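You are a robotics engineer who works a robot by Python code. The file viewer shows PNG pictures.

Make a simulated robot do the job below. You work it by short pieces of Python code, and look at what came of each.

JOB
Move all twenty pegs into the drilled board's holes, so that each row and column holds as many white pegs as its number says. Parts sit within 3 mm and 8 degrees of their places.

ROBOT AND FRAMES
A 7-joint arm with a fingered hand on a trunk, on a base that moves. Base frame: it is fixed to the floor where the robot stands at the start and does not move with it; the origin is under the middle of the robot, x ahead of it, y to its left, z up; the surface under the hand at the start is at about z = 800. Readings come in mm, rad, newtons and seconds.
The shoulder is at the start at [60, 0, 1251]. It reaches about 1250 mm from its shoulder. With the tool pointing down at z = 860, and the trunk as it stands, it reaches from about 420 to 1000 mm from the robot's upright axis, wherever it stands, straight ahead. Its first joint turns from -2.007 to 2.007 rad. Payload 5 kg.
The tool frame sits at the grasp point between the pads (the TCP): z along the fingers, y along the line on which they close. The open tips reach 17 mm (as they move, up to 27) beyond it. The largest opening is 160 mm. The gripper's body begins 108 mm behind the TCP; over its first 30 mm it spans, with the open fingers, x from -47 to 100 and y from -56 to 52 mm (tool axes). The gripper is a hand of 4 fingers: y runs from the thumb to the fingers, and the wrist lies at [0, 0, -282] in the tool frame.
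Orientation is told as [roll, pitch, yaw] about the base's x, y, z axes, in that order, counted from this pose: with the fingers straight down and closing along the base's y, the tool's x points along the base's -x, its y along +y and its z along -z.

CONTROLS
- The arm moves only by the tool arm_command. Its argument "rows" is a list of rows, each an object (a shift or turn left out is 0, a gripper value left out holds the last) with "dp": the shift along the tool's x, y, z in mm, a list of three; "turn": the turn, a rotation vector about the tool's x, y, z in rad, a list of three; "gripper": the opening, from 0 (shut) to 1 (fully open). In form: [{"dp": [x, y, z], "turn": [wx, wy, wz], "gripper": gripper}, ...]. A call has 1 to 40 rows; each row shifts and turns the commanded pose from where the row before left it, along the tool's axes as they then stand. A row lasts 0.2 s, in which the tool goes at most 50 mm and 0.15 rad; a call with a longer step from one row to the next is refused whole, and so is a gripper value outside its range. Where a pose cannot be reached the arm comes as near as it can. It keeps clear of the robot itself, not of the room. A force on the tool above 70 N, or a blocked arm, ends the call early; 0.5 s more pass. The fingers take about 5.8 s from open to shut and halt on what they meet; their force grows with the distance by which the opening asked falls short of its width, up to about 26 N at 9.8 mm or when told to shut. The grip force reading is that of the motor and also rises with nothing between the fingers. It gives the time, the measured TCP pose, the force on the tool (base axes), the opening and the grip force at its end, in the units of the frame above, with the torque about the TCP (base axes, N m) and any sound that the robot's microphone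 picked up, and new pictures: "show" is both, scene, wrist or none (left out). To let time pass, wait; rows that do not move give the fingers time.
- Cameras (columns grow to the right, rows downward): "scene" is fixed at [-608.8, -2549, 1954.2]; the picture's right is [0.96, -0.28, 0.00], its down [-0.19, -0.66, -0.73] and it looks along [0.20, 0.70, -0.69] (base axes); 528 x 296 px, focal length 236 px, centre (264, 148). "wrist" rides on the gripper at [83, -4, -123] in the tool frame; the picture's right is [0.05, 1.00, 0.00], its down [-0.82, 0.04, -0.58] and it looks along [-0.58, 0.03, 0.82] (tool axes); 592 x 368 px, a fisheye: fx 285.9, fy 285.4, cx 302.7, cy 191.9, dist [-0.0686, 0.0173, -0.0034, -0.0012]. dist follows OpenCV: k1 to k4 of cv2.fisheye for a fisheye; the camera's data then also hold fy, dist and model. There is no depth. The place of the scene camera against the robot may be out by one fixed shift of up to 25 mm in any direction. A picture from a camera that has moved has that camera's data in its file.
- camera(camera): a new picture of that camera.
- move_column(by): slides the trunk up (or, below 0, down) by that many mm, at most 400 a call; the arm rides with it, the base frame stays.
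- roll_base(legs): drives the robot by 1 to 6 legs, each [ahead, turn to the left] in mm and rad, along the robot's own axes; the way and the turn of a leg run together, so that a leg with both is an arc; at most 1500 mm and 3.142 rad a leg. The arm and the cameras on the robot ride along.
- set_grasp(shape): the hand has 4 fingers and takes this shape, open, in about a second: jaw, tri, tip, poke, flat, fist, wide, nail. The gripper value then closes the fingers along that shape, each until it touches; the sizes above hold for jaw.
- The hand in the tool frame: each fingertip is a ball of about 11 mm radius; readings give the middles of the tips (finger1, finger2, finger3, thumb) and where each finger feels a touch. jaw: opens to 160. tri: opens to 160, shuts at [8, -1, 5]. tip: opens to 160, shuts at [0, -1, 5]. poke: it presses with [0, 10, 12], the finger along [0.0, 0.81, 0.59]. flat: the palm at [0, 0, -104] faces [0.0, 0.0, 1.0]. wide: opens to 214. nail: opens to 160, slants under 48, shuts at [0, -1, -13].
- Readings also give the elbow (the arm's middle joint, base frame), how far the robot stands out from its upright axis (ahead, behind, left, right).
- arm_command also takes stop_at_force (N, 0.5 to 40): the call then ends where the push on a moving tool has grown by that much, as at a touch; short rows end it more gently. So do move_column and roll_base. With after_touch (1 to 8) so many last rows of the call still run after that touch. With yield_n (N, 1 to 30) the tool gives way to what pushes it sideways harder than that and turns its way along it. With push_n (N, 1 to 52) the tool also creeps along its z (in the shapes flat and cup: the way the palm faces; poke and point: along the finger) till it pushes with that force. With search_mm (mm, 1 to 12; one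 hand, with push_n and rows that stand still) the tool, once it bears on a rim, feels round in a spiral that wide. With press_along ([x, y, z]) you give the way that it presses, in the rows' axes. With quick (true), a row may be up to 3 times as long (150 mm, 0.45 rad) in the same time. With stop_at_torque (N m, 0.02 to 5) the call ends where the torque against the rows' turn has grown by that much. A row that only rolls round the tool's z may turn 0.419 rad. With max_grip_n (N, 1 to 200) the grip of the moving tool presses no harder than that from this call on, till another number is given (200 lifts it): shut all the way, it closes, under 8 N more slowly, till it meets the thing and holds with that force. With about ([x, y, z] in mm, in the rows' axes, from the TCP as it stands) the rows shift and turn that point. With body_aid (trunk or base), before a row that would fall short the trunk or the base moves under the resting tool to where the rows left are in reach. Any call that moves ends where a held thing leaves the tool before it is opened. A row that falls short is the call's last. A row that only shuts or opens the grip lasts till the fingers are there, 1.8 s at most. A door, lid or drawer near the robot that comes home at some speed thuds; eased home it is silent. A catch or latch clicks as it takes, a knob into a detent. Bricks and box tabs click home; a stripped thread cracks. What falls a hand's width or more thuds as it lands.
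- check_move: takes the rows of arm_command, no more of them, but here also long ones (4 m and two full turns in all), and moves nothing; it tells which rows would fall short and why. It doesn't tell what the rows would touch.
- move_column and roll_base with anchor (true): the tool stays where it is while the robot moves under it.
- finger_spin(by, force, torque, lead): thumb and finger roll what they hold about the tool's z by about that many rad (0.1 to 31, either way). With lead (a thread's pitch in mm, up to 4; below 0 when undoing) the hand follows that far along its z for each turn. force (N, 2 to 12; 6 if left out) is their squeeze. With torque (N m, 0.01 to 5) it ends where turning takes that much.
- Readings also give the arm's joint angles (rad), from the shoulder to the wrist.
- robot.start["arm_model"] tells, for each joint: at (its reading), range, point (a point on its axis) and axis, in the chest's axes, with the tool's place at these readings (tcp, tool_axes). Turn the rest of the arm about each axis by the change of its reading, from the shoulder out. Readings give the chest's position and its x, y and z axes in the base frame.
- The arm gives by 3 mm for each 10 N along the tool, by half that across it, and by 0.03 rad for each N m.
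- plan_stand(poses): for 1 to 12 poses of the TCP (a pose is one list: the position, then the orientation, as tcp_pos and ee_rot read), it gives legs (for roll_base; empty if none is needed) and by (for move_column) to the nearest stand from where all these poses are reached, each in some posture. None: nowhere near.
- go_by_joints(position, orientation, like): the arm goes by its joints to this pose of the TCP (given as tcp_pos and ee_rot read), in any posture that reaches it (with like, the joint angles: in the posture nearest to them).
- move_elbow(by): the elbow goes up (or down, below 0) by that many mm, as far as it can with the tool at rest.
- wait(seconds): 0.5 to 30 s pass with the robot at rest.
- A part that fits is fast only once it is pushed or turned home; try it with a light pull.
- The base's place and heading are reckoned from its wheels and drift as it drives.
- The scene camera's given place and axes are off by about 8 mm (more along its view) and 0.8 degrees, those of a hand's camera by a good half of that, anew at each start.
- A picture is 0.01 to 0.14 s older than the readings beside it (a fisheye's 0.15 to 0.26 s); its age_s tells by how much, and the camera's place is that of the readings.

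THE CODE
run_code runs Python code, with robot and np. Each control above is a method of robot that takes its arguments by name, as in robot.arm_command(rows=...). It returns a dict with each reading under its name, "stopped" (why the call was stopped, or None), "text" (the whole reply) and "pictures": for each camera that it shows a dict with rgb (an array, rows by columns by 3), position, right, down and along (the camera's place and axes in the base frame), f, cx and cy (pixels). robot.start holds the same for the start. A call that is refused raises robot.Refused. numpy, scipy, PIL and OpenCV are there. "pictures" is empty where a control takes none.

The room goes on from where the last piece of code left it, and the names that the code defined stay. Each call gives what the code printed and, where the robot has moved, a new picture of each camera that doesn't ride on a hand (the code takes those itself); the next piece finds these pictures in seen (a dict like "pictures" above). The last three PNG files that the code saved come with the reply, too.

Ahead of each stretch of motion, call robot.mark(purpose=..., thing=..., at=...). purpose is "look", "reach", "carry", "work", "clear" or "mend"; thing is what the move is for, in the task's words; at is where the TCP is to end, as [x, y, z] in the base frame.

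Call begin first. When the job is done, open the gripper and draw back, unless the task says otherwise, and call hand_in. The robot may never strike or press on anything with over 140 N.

Request:
begin()

```text
The code runs in /workdir/runs/start0.
clock: 0.0
tcp_pos: [629.4, -101.0, 1086.1]
ee_rot: [0.0, 0.0, 0.0]
ft_force: [0.3, 0.0, -0.4]
moment: [-0.02, -0.01, 0.0]
opening: 160.1
finger_force: 0.1
shape: jaw
fingertips: [[30.1, 90.2, 6.5], [0.2, 90.0, 7.5], [-30.3, 88.9, 7.3], [0.1, -92.4, 3.9]]
joint angles: [0.529, 0.457, 0.429, 2.004, -0.278, 0.737, -1.501]
elbow: [289.4, -116.3, 1678.8]
trunk travel left (down, up): [-606.0, 384.0]
robot x, y, heading: [4.3, -3.8, -0.002]
stands out: [687.0, 310.0, 350.0, 350.0]
chest position: [1.0, 0.4, 1250.3]
chest axes: [[1.0, 0.0, -0.0001], [0.0, 1.0, 0.0], [0.0001, 0.0, 1.0]]
at 0 s; pictures: scene
```

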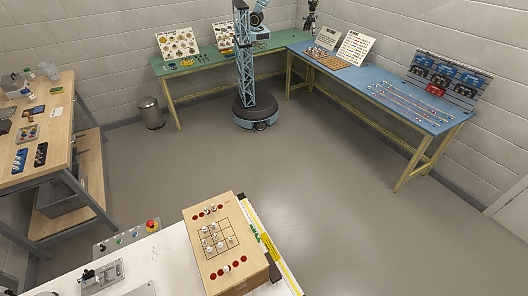

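```python
from PIL import Image
import cv2
print(robot.start.keys())
s=robot.camera(camera="scene")
w=robot.camera(camera="wrist")
print(w['text'])
ps=s['pictures']['scene']; pw=w['pictures']['wrist']
print({k:v for k,v in ps.items() if k!='rgb'})
print({k:v for k,v in pw.items() if k!='rgb'})
Image.fromarray(ps['rgb']).crop((200,0,500,170)).resize((1500,850),Image.BICUBIC).save('s.png')
Image.fromarray(pw['rgb']).resize((592*2,368*2),Image.BICUBIC).save('w.png')
print(robot.start['arm_model'])
```

```text
dict_keys(['stopped', 'text', 'clock', 'tcp_pos', 'ee_rot', 'ft_force', 'moment', 'opening', 'finger_force', 'shape', 'fingertips', 'joint angles', 'elbow', 'trunk travel left (down, up)', 'robot x, y, heading', 'stands out', 'chest position', 'chest axes', 'pictures', 'arm_model'])
taken
{'position': array([ -608.8, -2549. ,  1954.2]), 'right': array([ 0.9607, -0.2775,  0.    ]), 'down': array([-0.1902, -0.6585, -0.7282]), 'along': array([ 0.2021,  0.6996, -0.6854]), 'f': 236.2, 'cx': 264.0, 'cy': 148.0, 'age_s': 0.092}
{'position': array([ 546.8, -105.5, 1209.4]), 'right': array([-5.230e-02,  9.987e-01, -6.000e-04]), 'down': array([0.8152, 0.043 , 0.5776]), 'along': array([ 0.5769,  0.0297, -0.8164]), 'f': 285.9, 'cx': 302.7, 'cy': 191.9, 'fy': 285.4, 'dist': array([-0.0686,  0.0173, -0.0034, -0.0012]), 'model': 'fisheye', 'age_s': 0.258}
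{'at': [0.52849, 0.45797, 0.43005, 2.00399, -0.27698, 0.73566, -1.50133], 'range': [[-1.95477, 1.95477], [-0.31416, 2.70526], [-2.56563, 2.56563], [0.03491, 2.56563], [-2.86234, 2.86234], [-2.00713, 2.00713], [-3.00197, 3.00197]], 'point': [[59.9, 0.0, -99.9], [59.9, 0.0, 0.1], [117.1, -33.4, 134.4], [290.0, -113.5, 430.5], [420.2, -116.2, 349.1], [630.0, -101.4, 116.8], [630.1, -101.4, 46.8]], 'axis': [[0.0001, 0.0, -1.0], [0.5043, 0.8635, 0.0], [0.3817, -0.223, 0.897], [0.1354, 0.9735, 0.1843], [0.6696, 0.0472, -0.7412], [-0.0695, 0.9976, 0.0008], [0.0001, 0.0008, -1.0]], 'slides': [False, False, False, False, False, False, False], 'tcp': [630.1, -101.2, -164.9], 'tool_axes': [[-1.0, -0.0001, -0.0001], [-0.0001, 1.0, 0.0008], [0.0001, 0.0008, -1.0]]}
at 0 s; pictures: s.png, w.png
```

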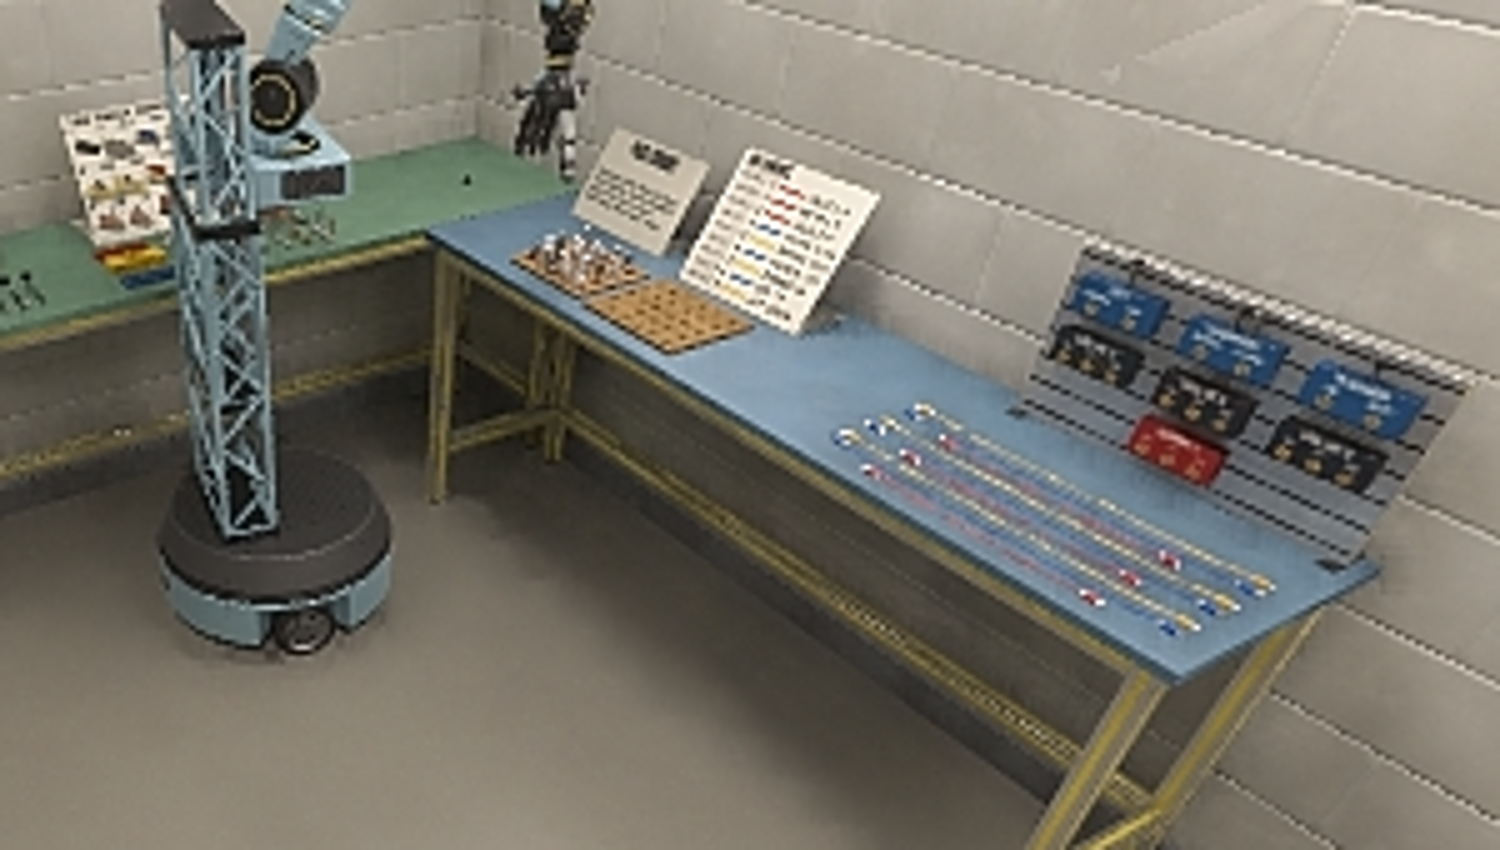

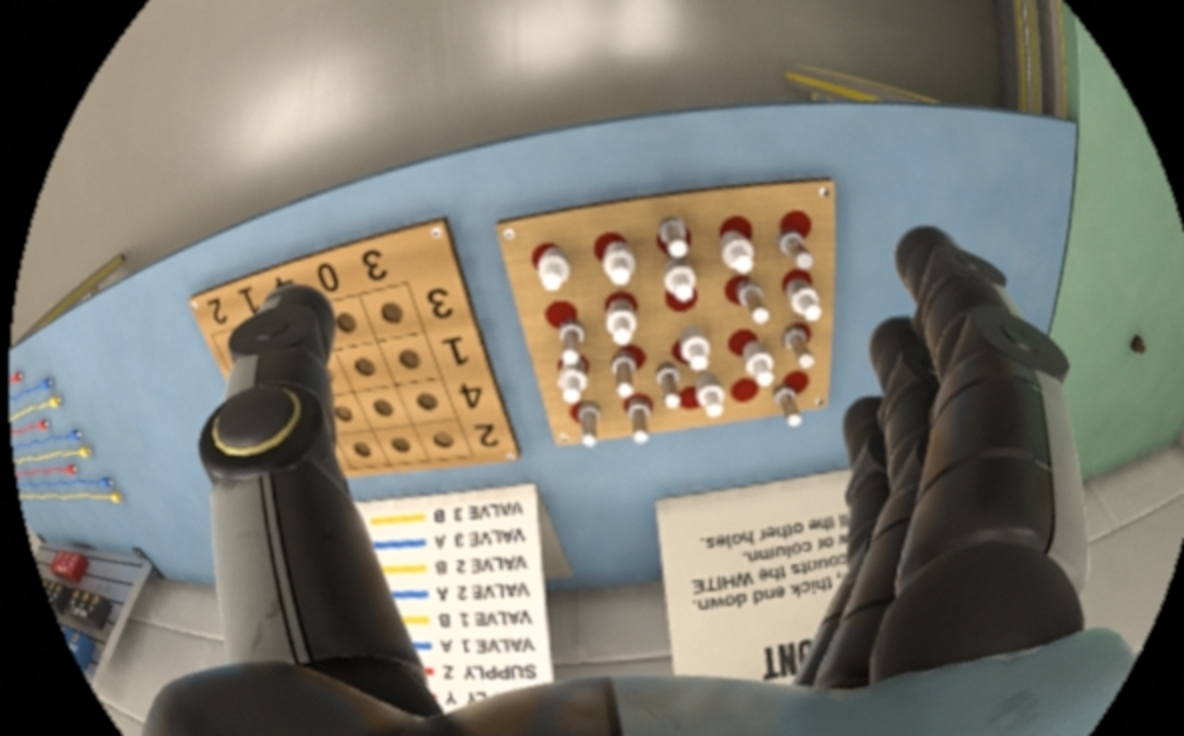

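```python
from scipy.spatial.transform import Rotation as Rot
import pickle
def camR(p): return np.stack([p['right'],p['down'],p['along']],1)
def proj(p,P):
    P=np.asarray(P,float); q=(P-p['position'])@camR(p)
    r=np.hypot(q[...,0],q[...,1]); th=np.arctan2(r,q[...,2]); k=p['dist']
    td=th*(1+k[0]*th**2+k[1]*th**4+k[2]*th**6+k[3]*th**8)
    s=td/np.maximum(r,1e-9)
    return np.stack([p['f']*q[...,0]*s+p['cx'],p['fy']*q[...,1]*s+p['cy']],-1)
def ray(p,uv):
    uv=np.asarray(uv,float); x=(uv[...,0]-p['cx'])/p['f']; y=(uv[...,1]-p['cy'])/p['fy']
    td=np.hypot(x,y); th=td.copy(); k=p['dist']
    for i in range(12):
        th=td/(1+k[0]*th**2+k[1]*th**4+k[2]*th**6+k[3]*th**8)
    s=np.sin(th)/np.maximum(td,1e-9)
    d=np.stack([x*s,y*s,np.cos(th)],-1)
    return d@camR(p).T
def hit(p,uv,z):
    d=ray(p,uv); t=(z-p['position'][2])/d[...,2]
    return p['position']+d*t[...,None]
def grab(n=4):
    L=[robot.camera(camera='wrist')['pictures']['wrist'] for i in range(n)]
    p=dict(L[-1]); p['rgb']=np.mean([l['rgb'].astype(np.float32) for l in L],0)
    return p
def ortho(p,z,x0,x1,y0,y1,s=3):
    # up = +x, left = +y
    xs=np.arange(x1,x0,-1/s); ys=np.arange(y1,y0,-1/s)
    X,Y=np.meshgrid(xs,ys,indexing='ij')
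    uv=proj(p,np.stack([X,Y,np.full_like(X,z)],-1)).astype(np.float32)
    return cv2.remap(p['rgb'].astype(np.float32),uv[...,0],uv[...,1],cv2.INTER_CUBIC)
def save(a,n): Image.fromarray(np.clip(a,0,255).astype(np.uint8)).save(n)
def crop(p,u0,v0,u1,v1,s=5):
    a=p['rgb'][v0:v1,u0:u1].astype(np.float32)
    return cv2.resize(a,None,fx=s,fy=s,interpolation=cv2.INTER_CUBIC)
P0=grab(8)
print(np.abs(P0['rgb']-pw['rgb']).mean())
save(ortho(P0,810,400,750,-450,120,2.5),'o.png')
save(crop(P0,240,80,430,235,7),'c.png')
save(crop(P0,310,220,450,350,6)[::-1,::-1],'d.png')
```

```text
4.833141
at 0 s; pictures: o.png, c.png, d.png
```

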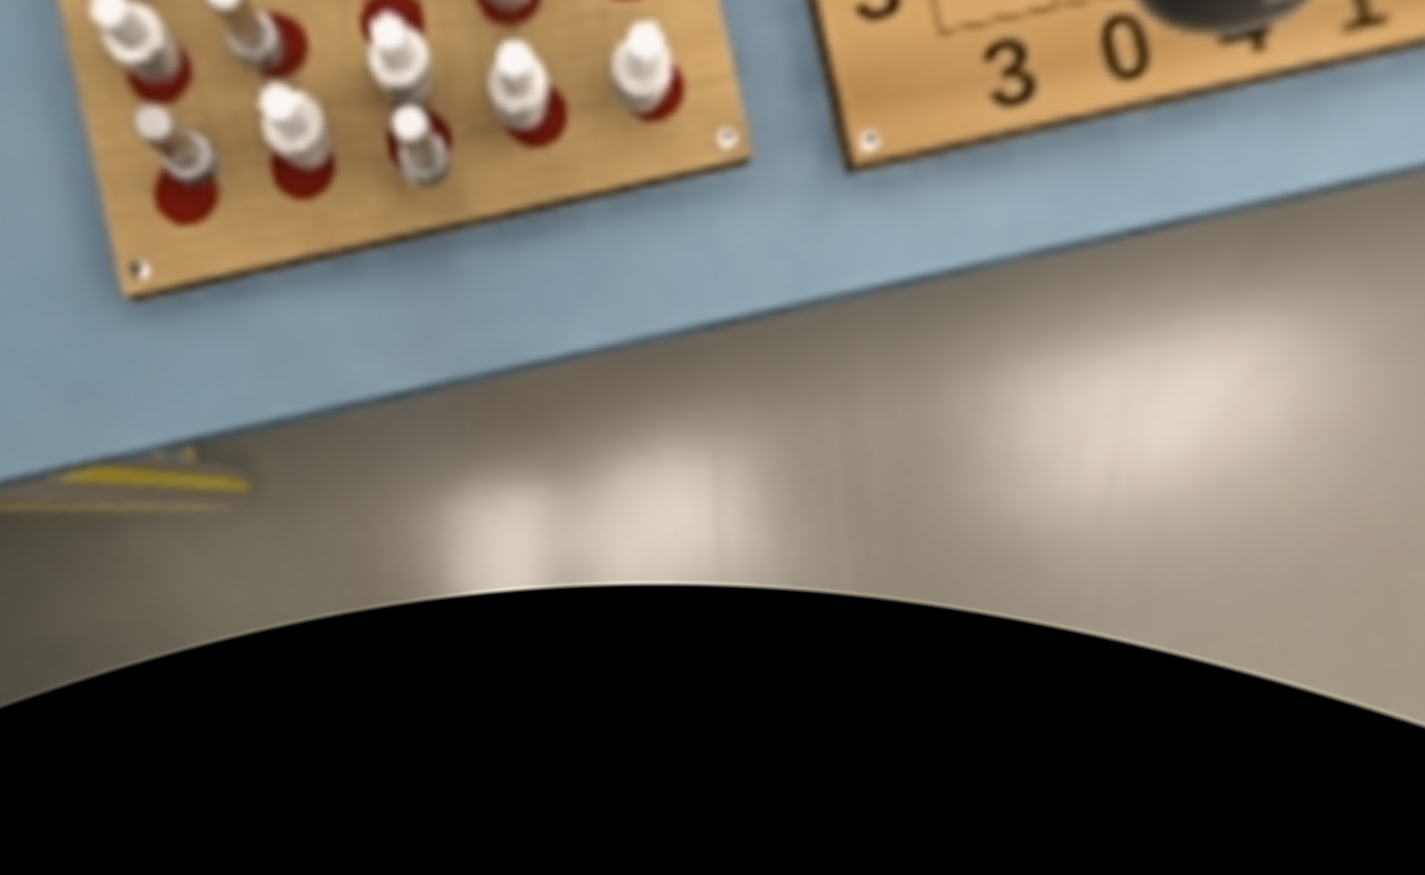

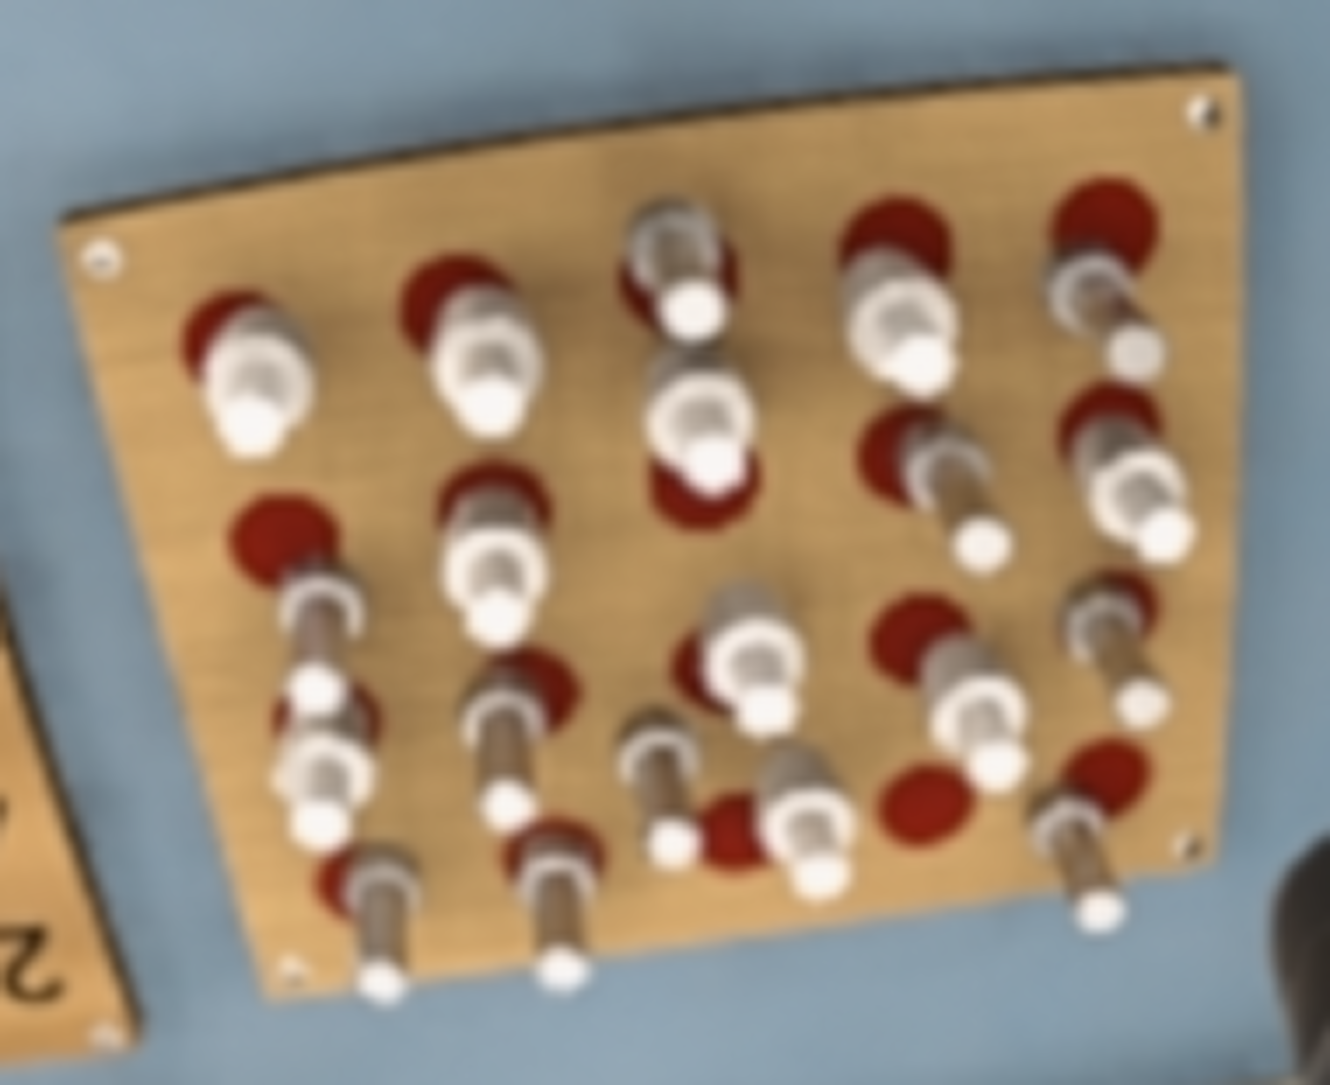

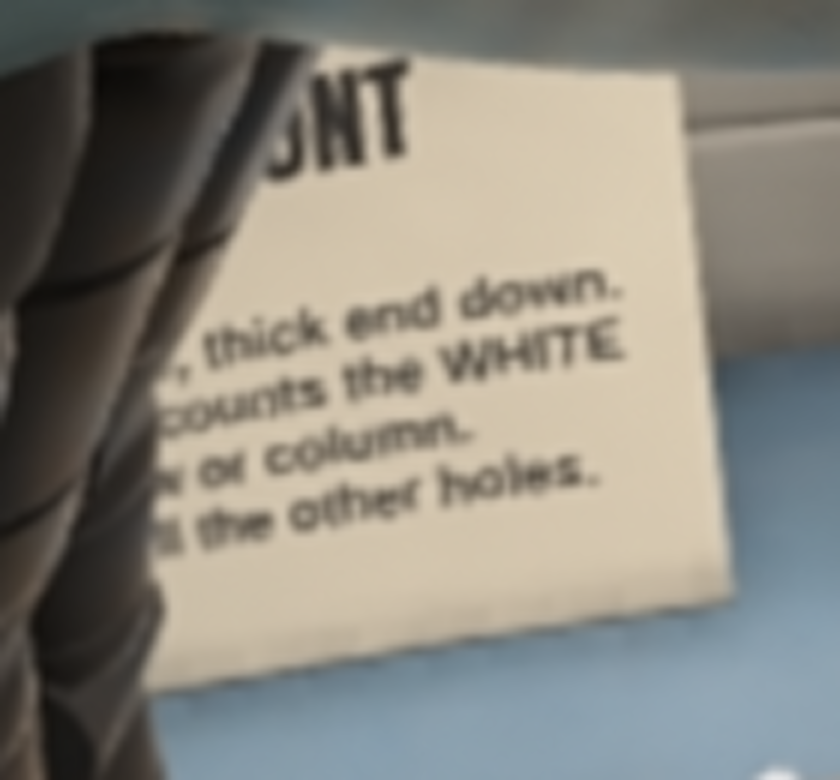

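```python
def grid(img,x0,x1,y0,y1,s,step=50):
    img=np.ascontiguousarray(np.clip(img,0,255).astype(np.uint8))
    for x in np.arange(np.ceil(x0/step)*step,x1,step):
        r=int((x1-x)*s); cv2.line(img,(0,r),(15,r),(0,255,0),1); cv2.putText(img,str(int(x)),(17,r+4),0,0.45,(0,255,0),1)
        for y in np.arange(np.ceil(y0/step)*step,y1,step):
            c=int((y1-y)*s); cv2.drawMarker(img,(c,r),(0,255,0),0,6,1)
    for y in np.arange(np.ceil(y0/step)*step,y1,step):
        c=int((y1-y)*s); cv2.putText(img,str(int(y)),(c-15,14),0,0.45,(0,255,0),1)
    return img
save(grid(ortho(P0,810,580,1020,-560,160,2),580,1020,-560,160,2),'o.png')
save(crop(P0,85,95,275,250,7)[::-1,::-1],'c.png')
```

```text
at 0 s; pictures: o.png, c.png
```

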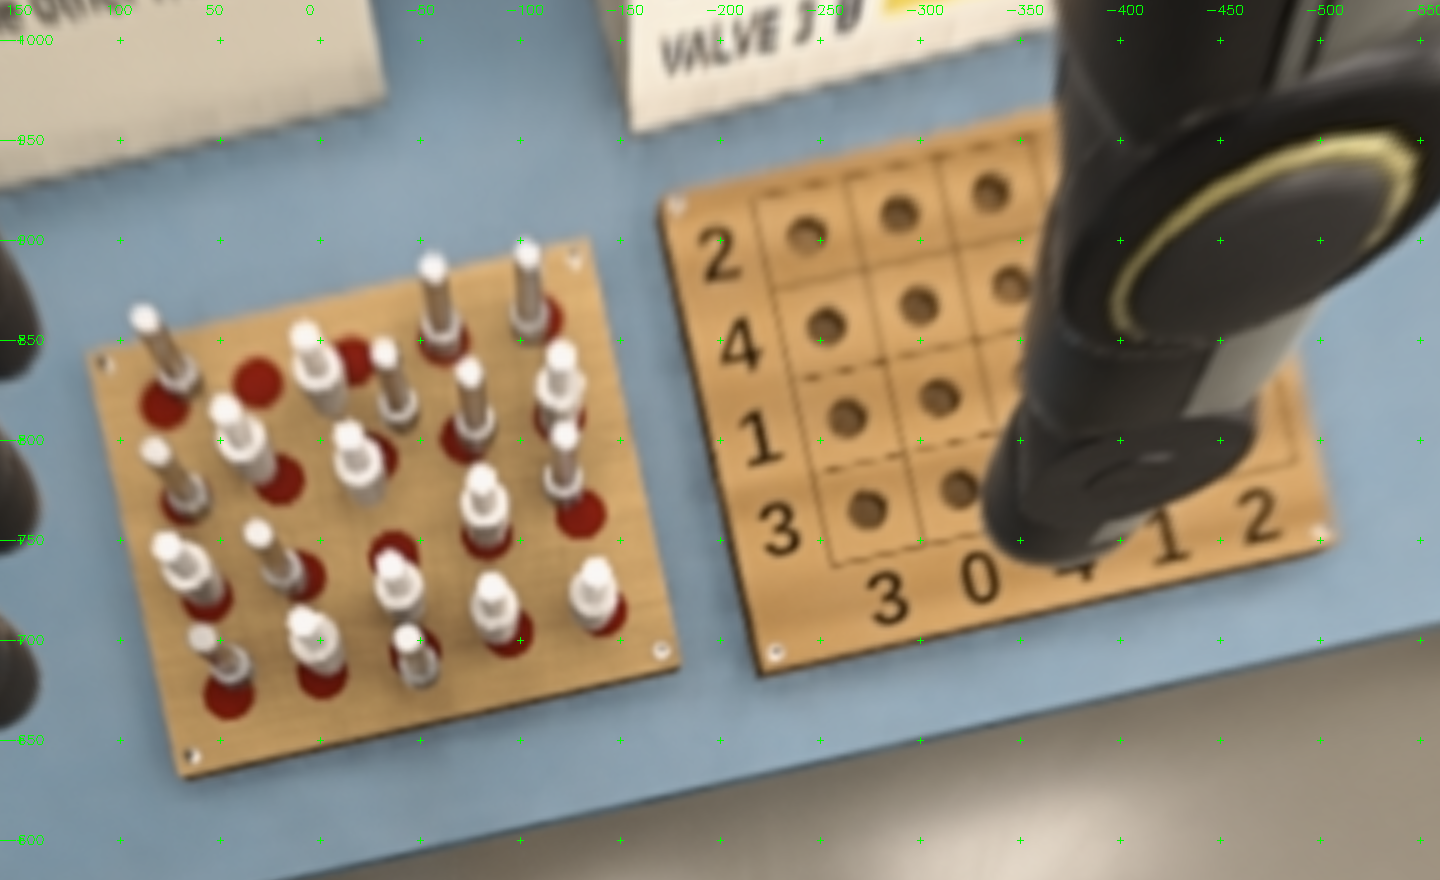

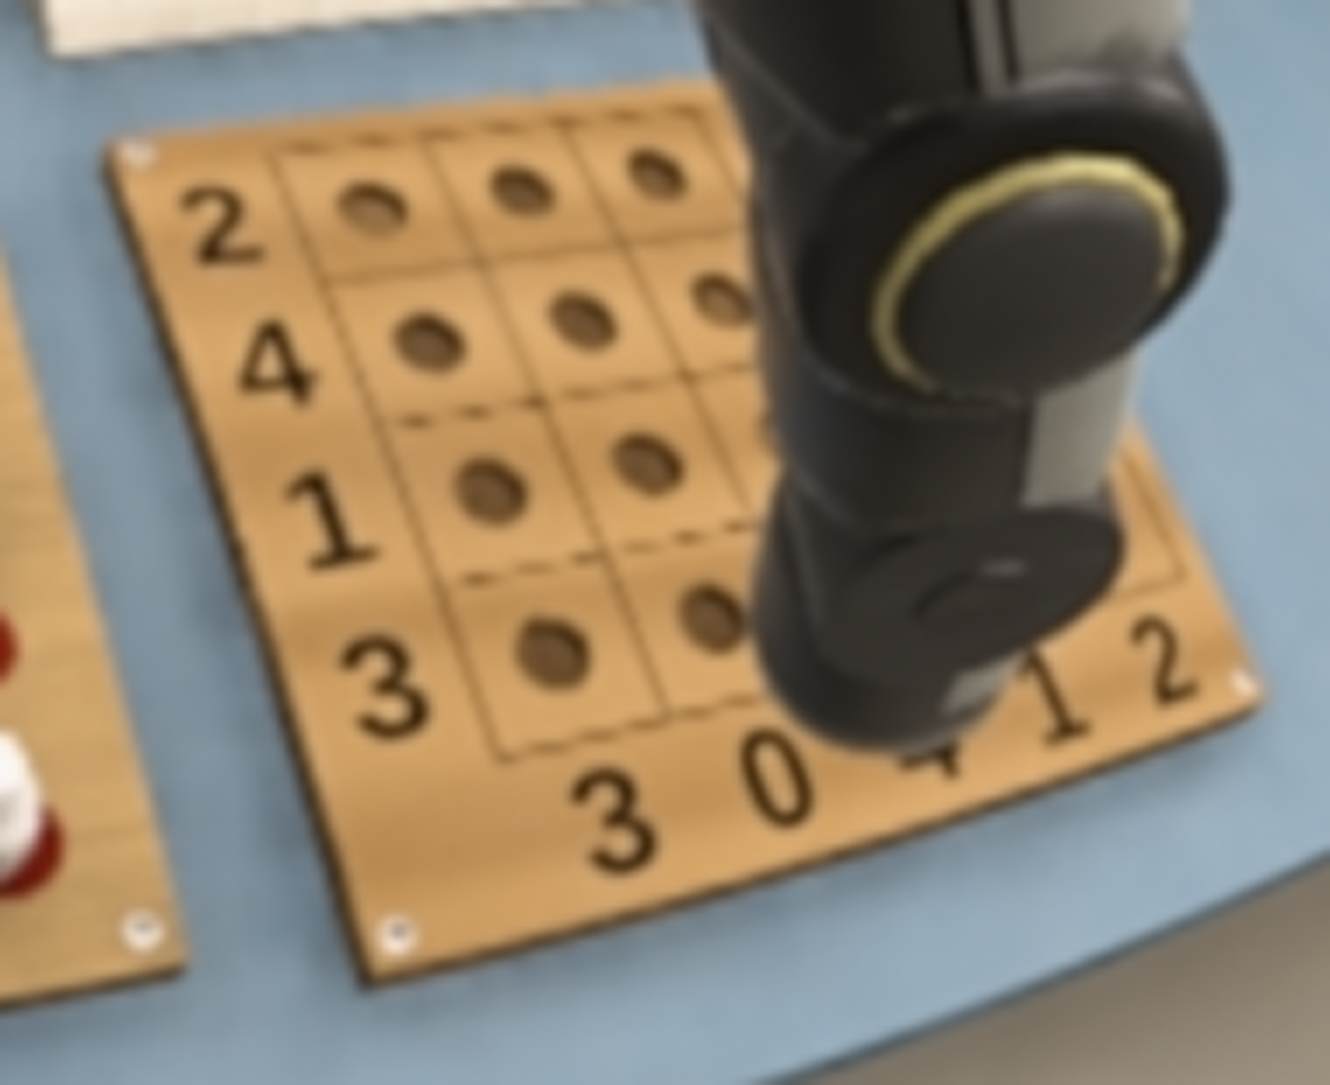

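```python
for yaw in [0.21,1.0,-0.57]:
    poses=[[945,-428,850,0,0,yaw],[945,-428,920,0,0,yaw],[680,45,845,0,0,yaw],[830,70,845,0,0,yaw],[805,-458,850,0,0,yaw]]
    print(yaw,robot.plan_stand(poses=poses)['text'])
ps=robot.camera(camera='scene')['pictures']['scene']
S=np.mean([robot.camera(camera='scene')['pictures']['scene']['rgb'].astype(np.float32) for i in range(6)],0)
save(cv2.resize(S[10:90,280:390],None,fx=12,fy=12,interpolation=cv2.INTER_CUBIC),'s.png')
```

```text
0.21 legs: [[0.0, -0.321], [237.2, 0.0], [0.0, 0.321]]
by: 0.0
1.0 legs: [[0.0, -0.321], [237.2, 0.0], [0.0, 0.321]]
by: 0.0
-0.57 legs: [[0.0, -0.321], [237.2, 0.0], [0.0, 0.321]]
by: 0.0
at 0 s; pictures: scene, s.png
```

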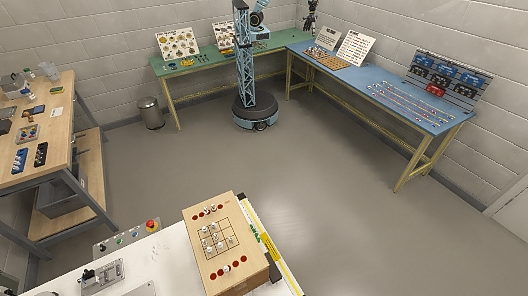

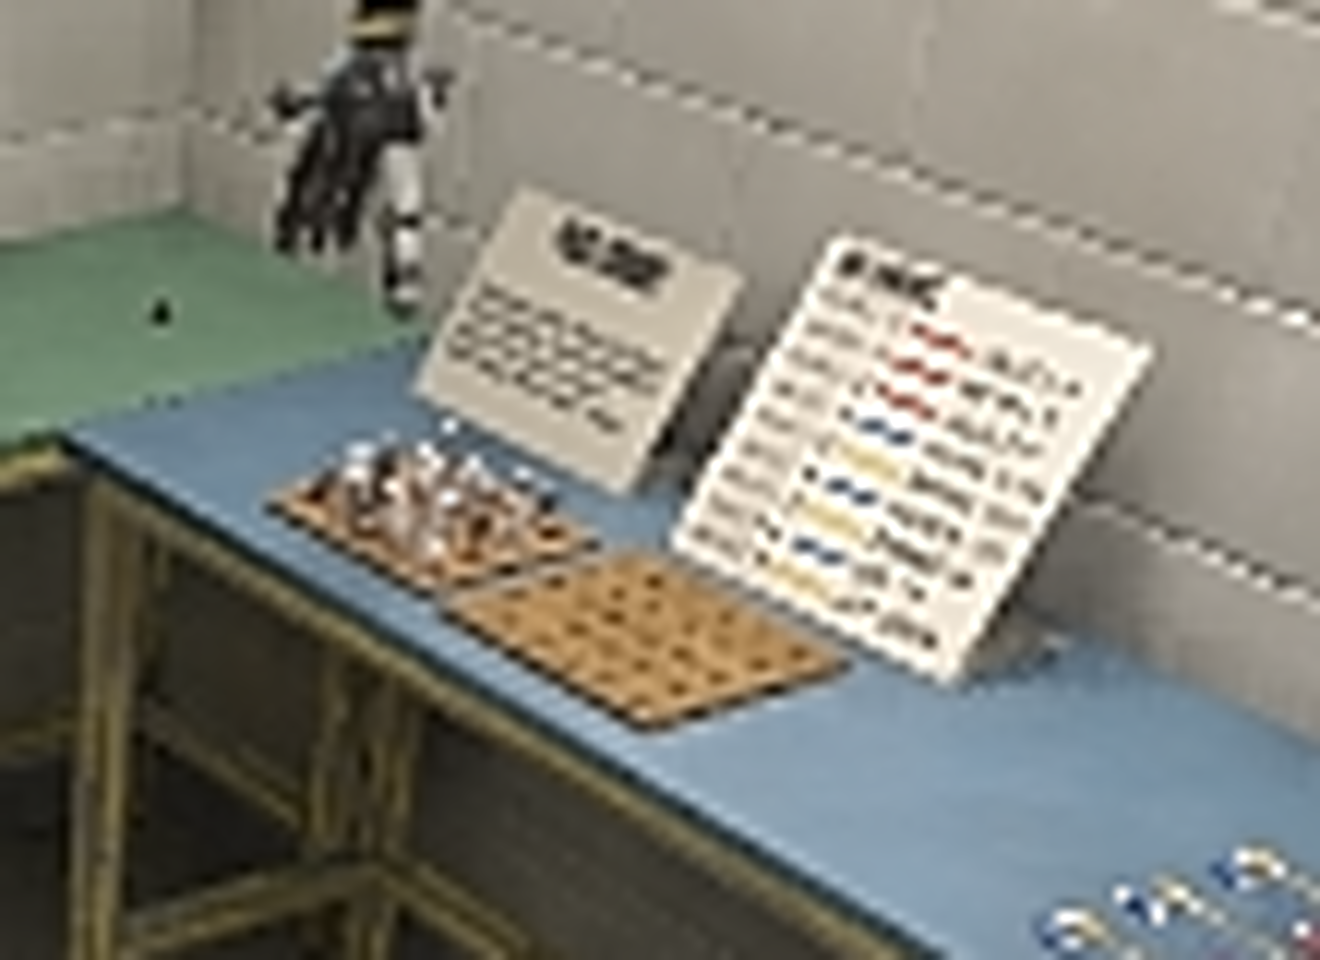

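```python
robot.mark(purpose="reach",thing="pegs and drilled board",at=[764,-273,1086])
r=robot.set_grasp(shape='tip'); print(r['text'])
P0b=grab(6)
r=robot.roll_base(legs=[[180,-0.25]]); print(r['text'])
import time; time.sleep(0.4)
P1=grab(8); R1=r
save(crop(P0b,0,0,592,368,2)[::-1,::-1],'a.png')
save(crop(P1,0,0,592,368,2)[::-1,::-1],'b.png')
```

```text
clock: 0.9
tcp_pos: [629.4, -101.0, 1086.1]
ee_rot: [0.002, 0.0, 0.0]
ft_force: [-0.3, -0.6, 0.7]
moment: [0.01, 0.01, 0.0]
opening: 160.1
finger_force: 0.1
shape: tip
fingertips: [[30.6, 124.2, -13.8], [0.2, 90.0, 7.5], [-30.4, 123.9, -13.9], [0.1, -93.0, 3.7]]
joint angles: [0.529, 0.457, 0.431, 2.004, -0.278, 0.737, -1.501]
elbow: [289.4, -116.3, 1678.8]
trunk travel left (down, up): [-606.0, 384.0]
robot x, y, heading: [4.3, -3.8, -0.002]
stands out: [687.0, 310.0, 350.0, 350.0]
chest position: [1.0, 0.4, 1250.3]
chest axes: [[1.0, 0.0, -0.0001], [0.0, 1.0, 0.0], [0.0001, 0.0, 1.0]]
clock: 2.5
tcp_pos: [761.5, -275.0, 1085.7]
ee_rot: [0.0, -0.001, -0.25]
ft_force: [-0.1, 0.6, -0.3]
moment: [-0.02, -0.04, -0.03]
opening: 160.1
finger_force: 0.0
shape: tip
fingertips: [[30.6, 124.2, -13.8], [0.2, 90.4, 6.2], [-30.4, 123.9, -13.9], [0.1, -93.0, 3.7]]
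joint angles: [0.529, 0.457, 0.431, 2.004, -0.276, 0.737, -1.503]
elbow: [432.4, -201.9, 1680.8]
trunk travel left (down, up): [-606.0, 384.0]
robot x, y, heading: [177.4, -19.2, -0.257]
stands out: [686.0, 310.0, 350.0, 350.0]
chest position: [175.8, -21.5, 1250.3]
chest axes: [[0.9688, -0.248, 0.0009], [0.248, 0.9688, -0.0004], [-0.0008, 0.0006, 1.0]]
at 2 s; pictures: scene, a.png, b.png
```

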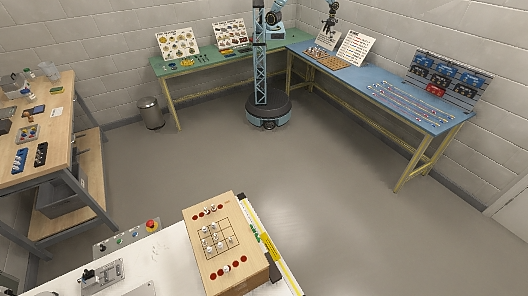

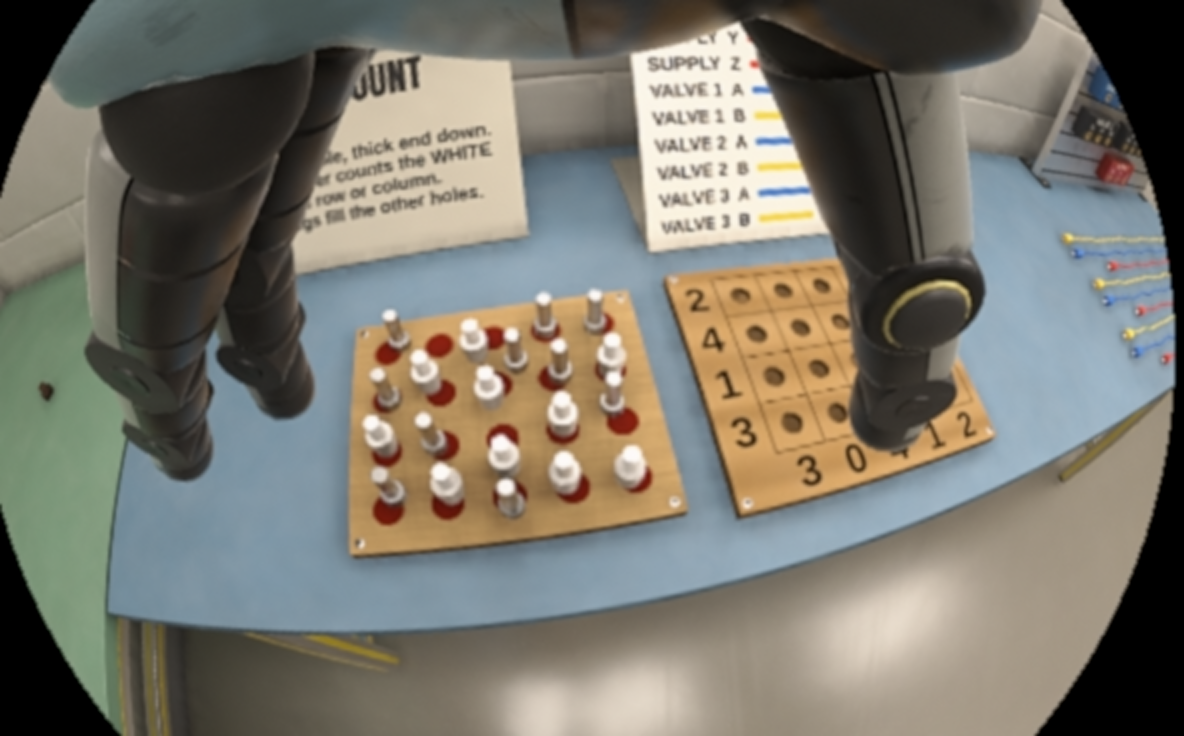

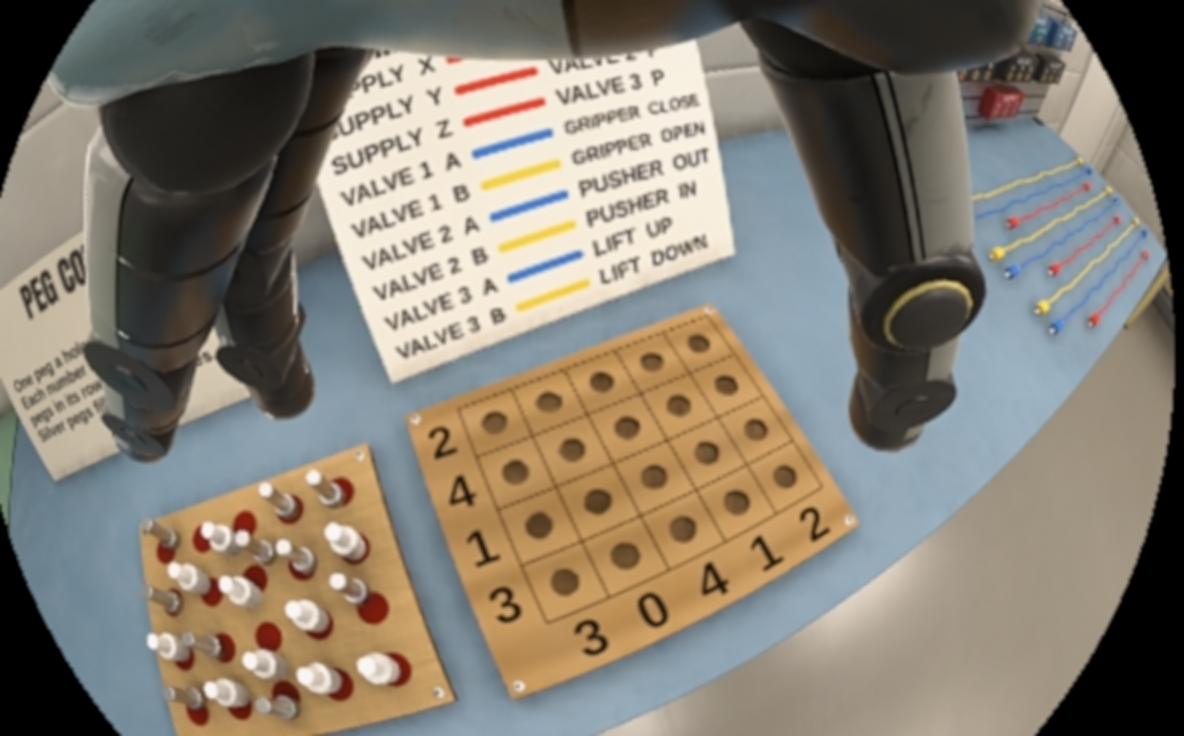

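```python
print(P1['age_s'],P1['position'])
r=robot.wait(seconds=0.5); print(r['text'])
P1b=grab(8)
print(P1b['age_s'],P1b['position'],np.abs(P1b['rgb']-P1['rgb']).mean())
save(np.abs(P1b['rgb']-P1['rgb'])*5,'a.png')
save(grid(ortho(P1b,810,580,1020,-560,160,2),580,1020,-560,160,2),'o.png')
save(crop(P1b,355,0,535,155,7),'c.png')
```

```text
0.251 [ 681.7 -257.7 1210.2]
clock: 3.0
tcp_pos: [764.0, -277.4, 1085.4]
ee_rot: [0.0, -0.001, -0.252]
ft_force: [0.6, 0.6, 0.1]
mean force: [-0.6, 0.23, 0.39]
moment: [0.04, 0.0, 0.02]
opening: 160.1
finger_force: 0.0
shape: tip
fingertips: [[30.6, 124.2, -13.8], [0.2, 90.4, 6.2], [-30.4, 123.9, -13.9], [0.1, -93.0, 3.7]]
joint angles: [0.529, 0.457, 0.431, 2.005, -0.278, 0.737, -1.501]
elbow: [432.4, -201.9, 1680.8]
trunk travel left (down, up): [-606.0, 384.0]
robot x, y, heading: [177.3, -19.2, -0.257]
stands out: [687.0, 310.0, 350.0, 350.0]
chest position: [177.1, -21.5, 1250.6]
chest axes: [[0.9686, -0.2485, -0.0002], [0.2485, 0.9686, 0.0001], [0.0002, -0.0001, 1.0]]
0.261 [ 680.7 -259.3 1208.9] 4.692915
at 3 s; pictures: scene, a.png, o.png, c.png
```

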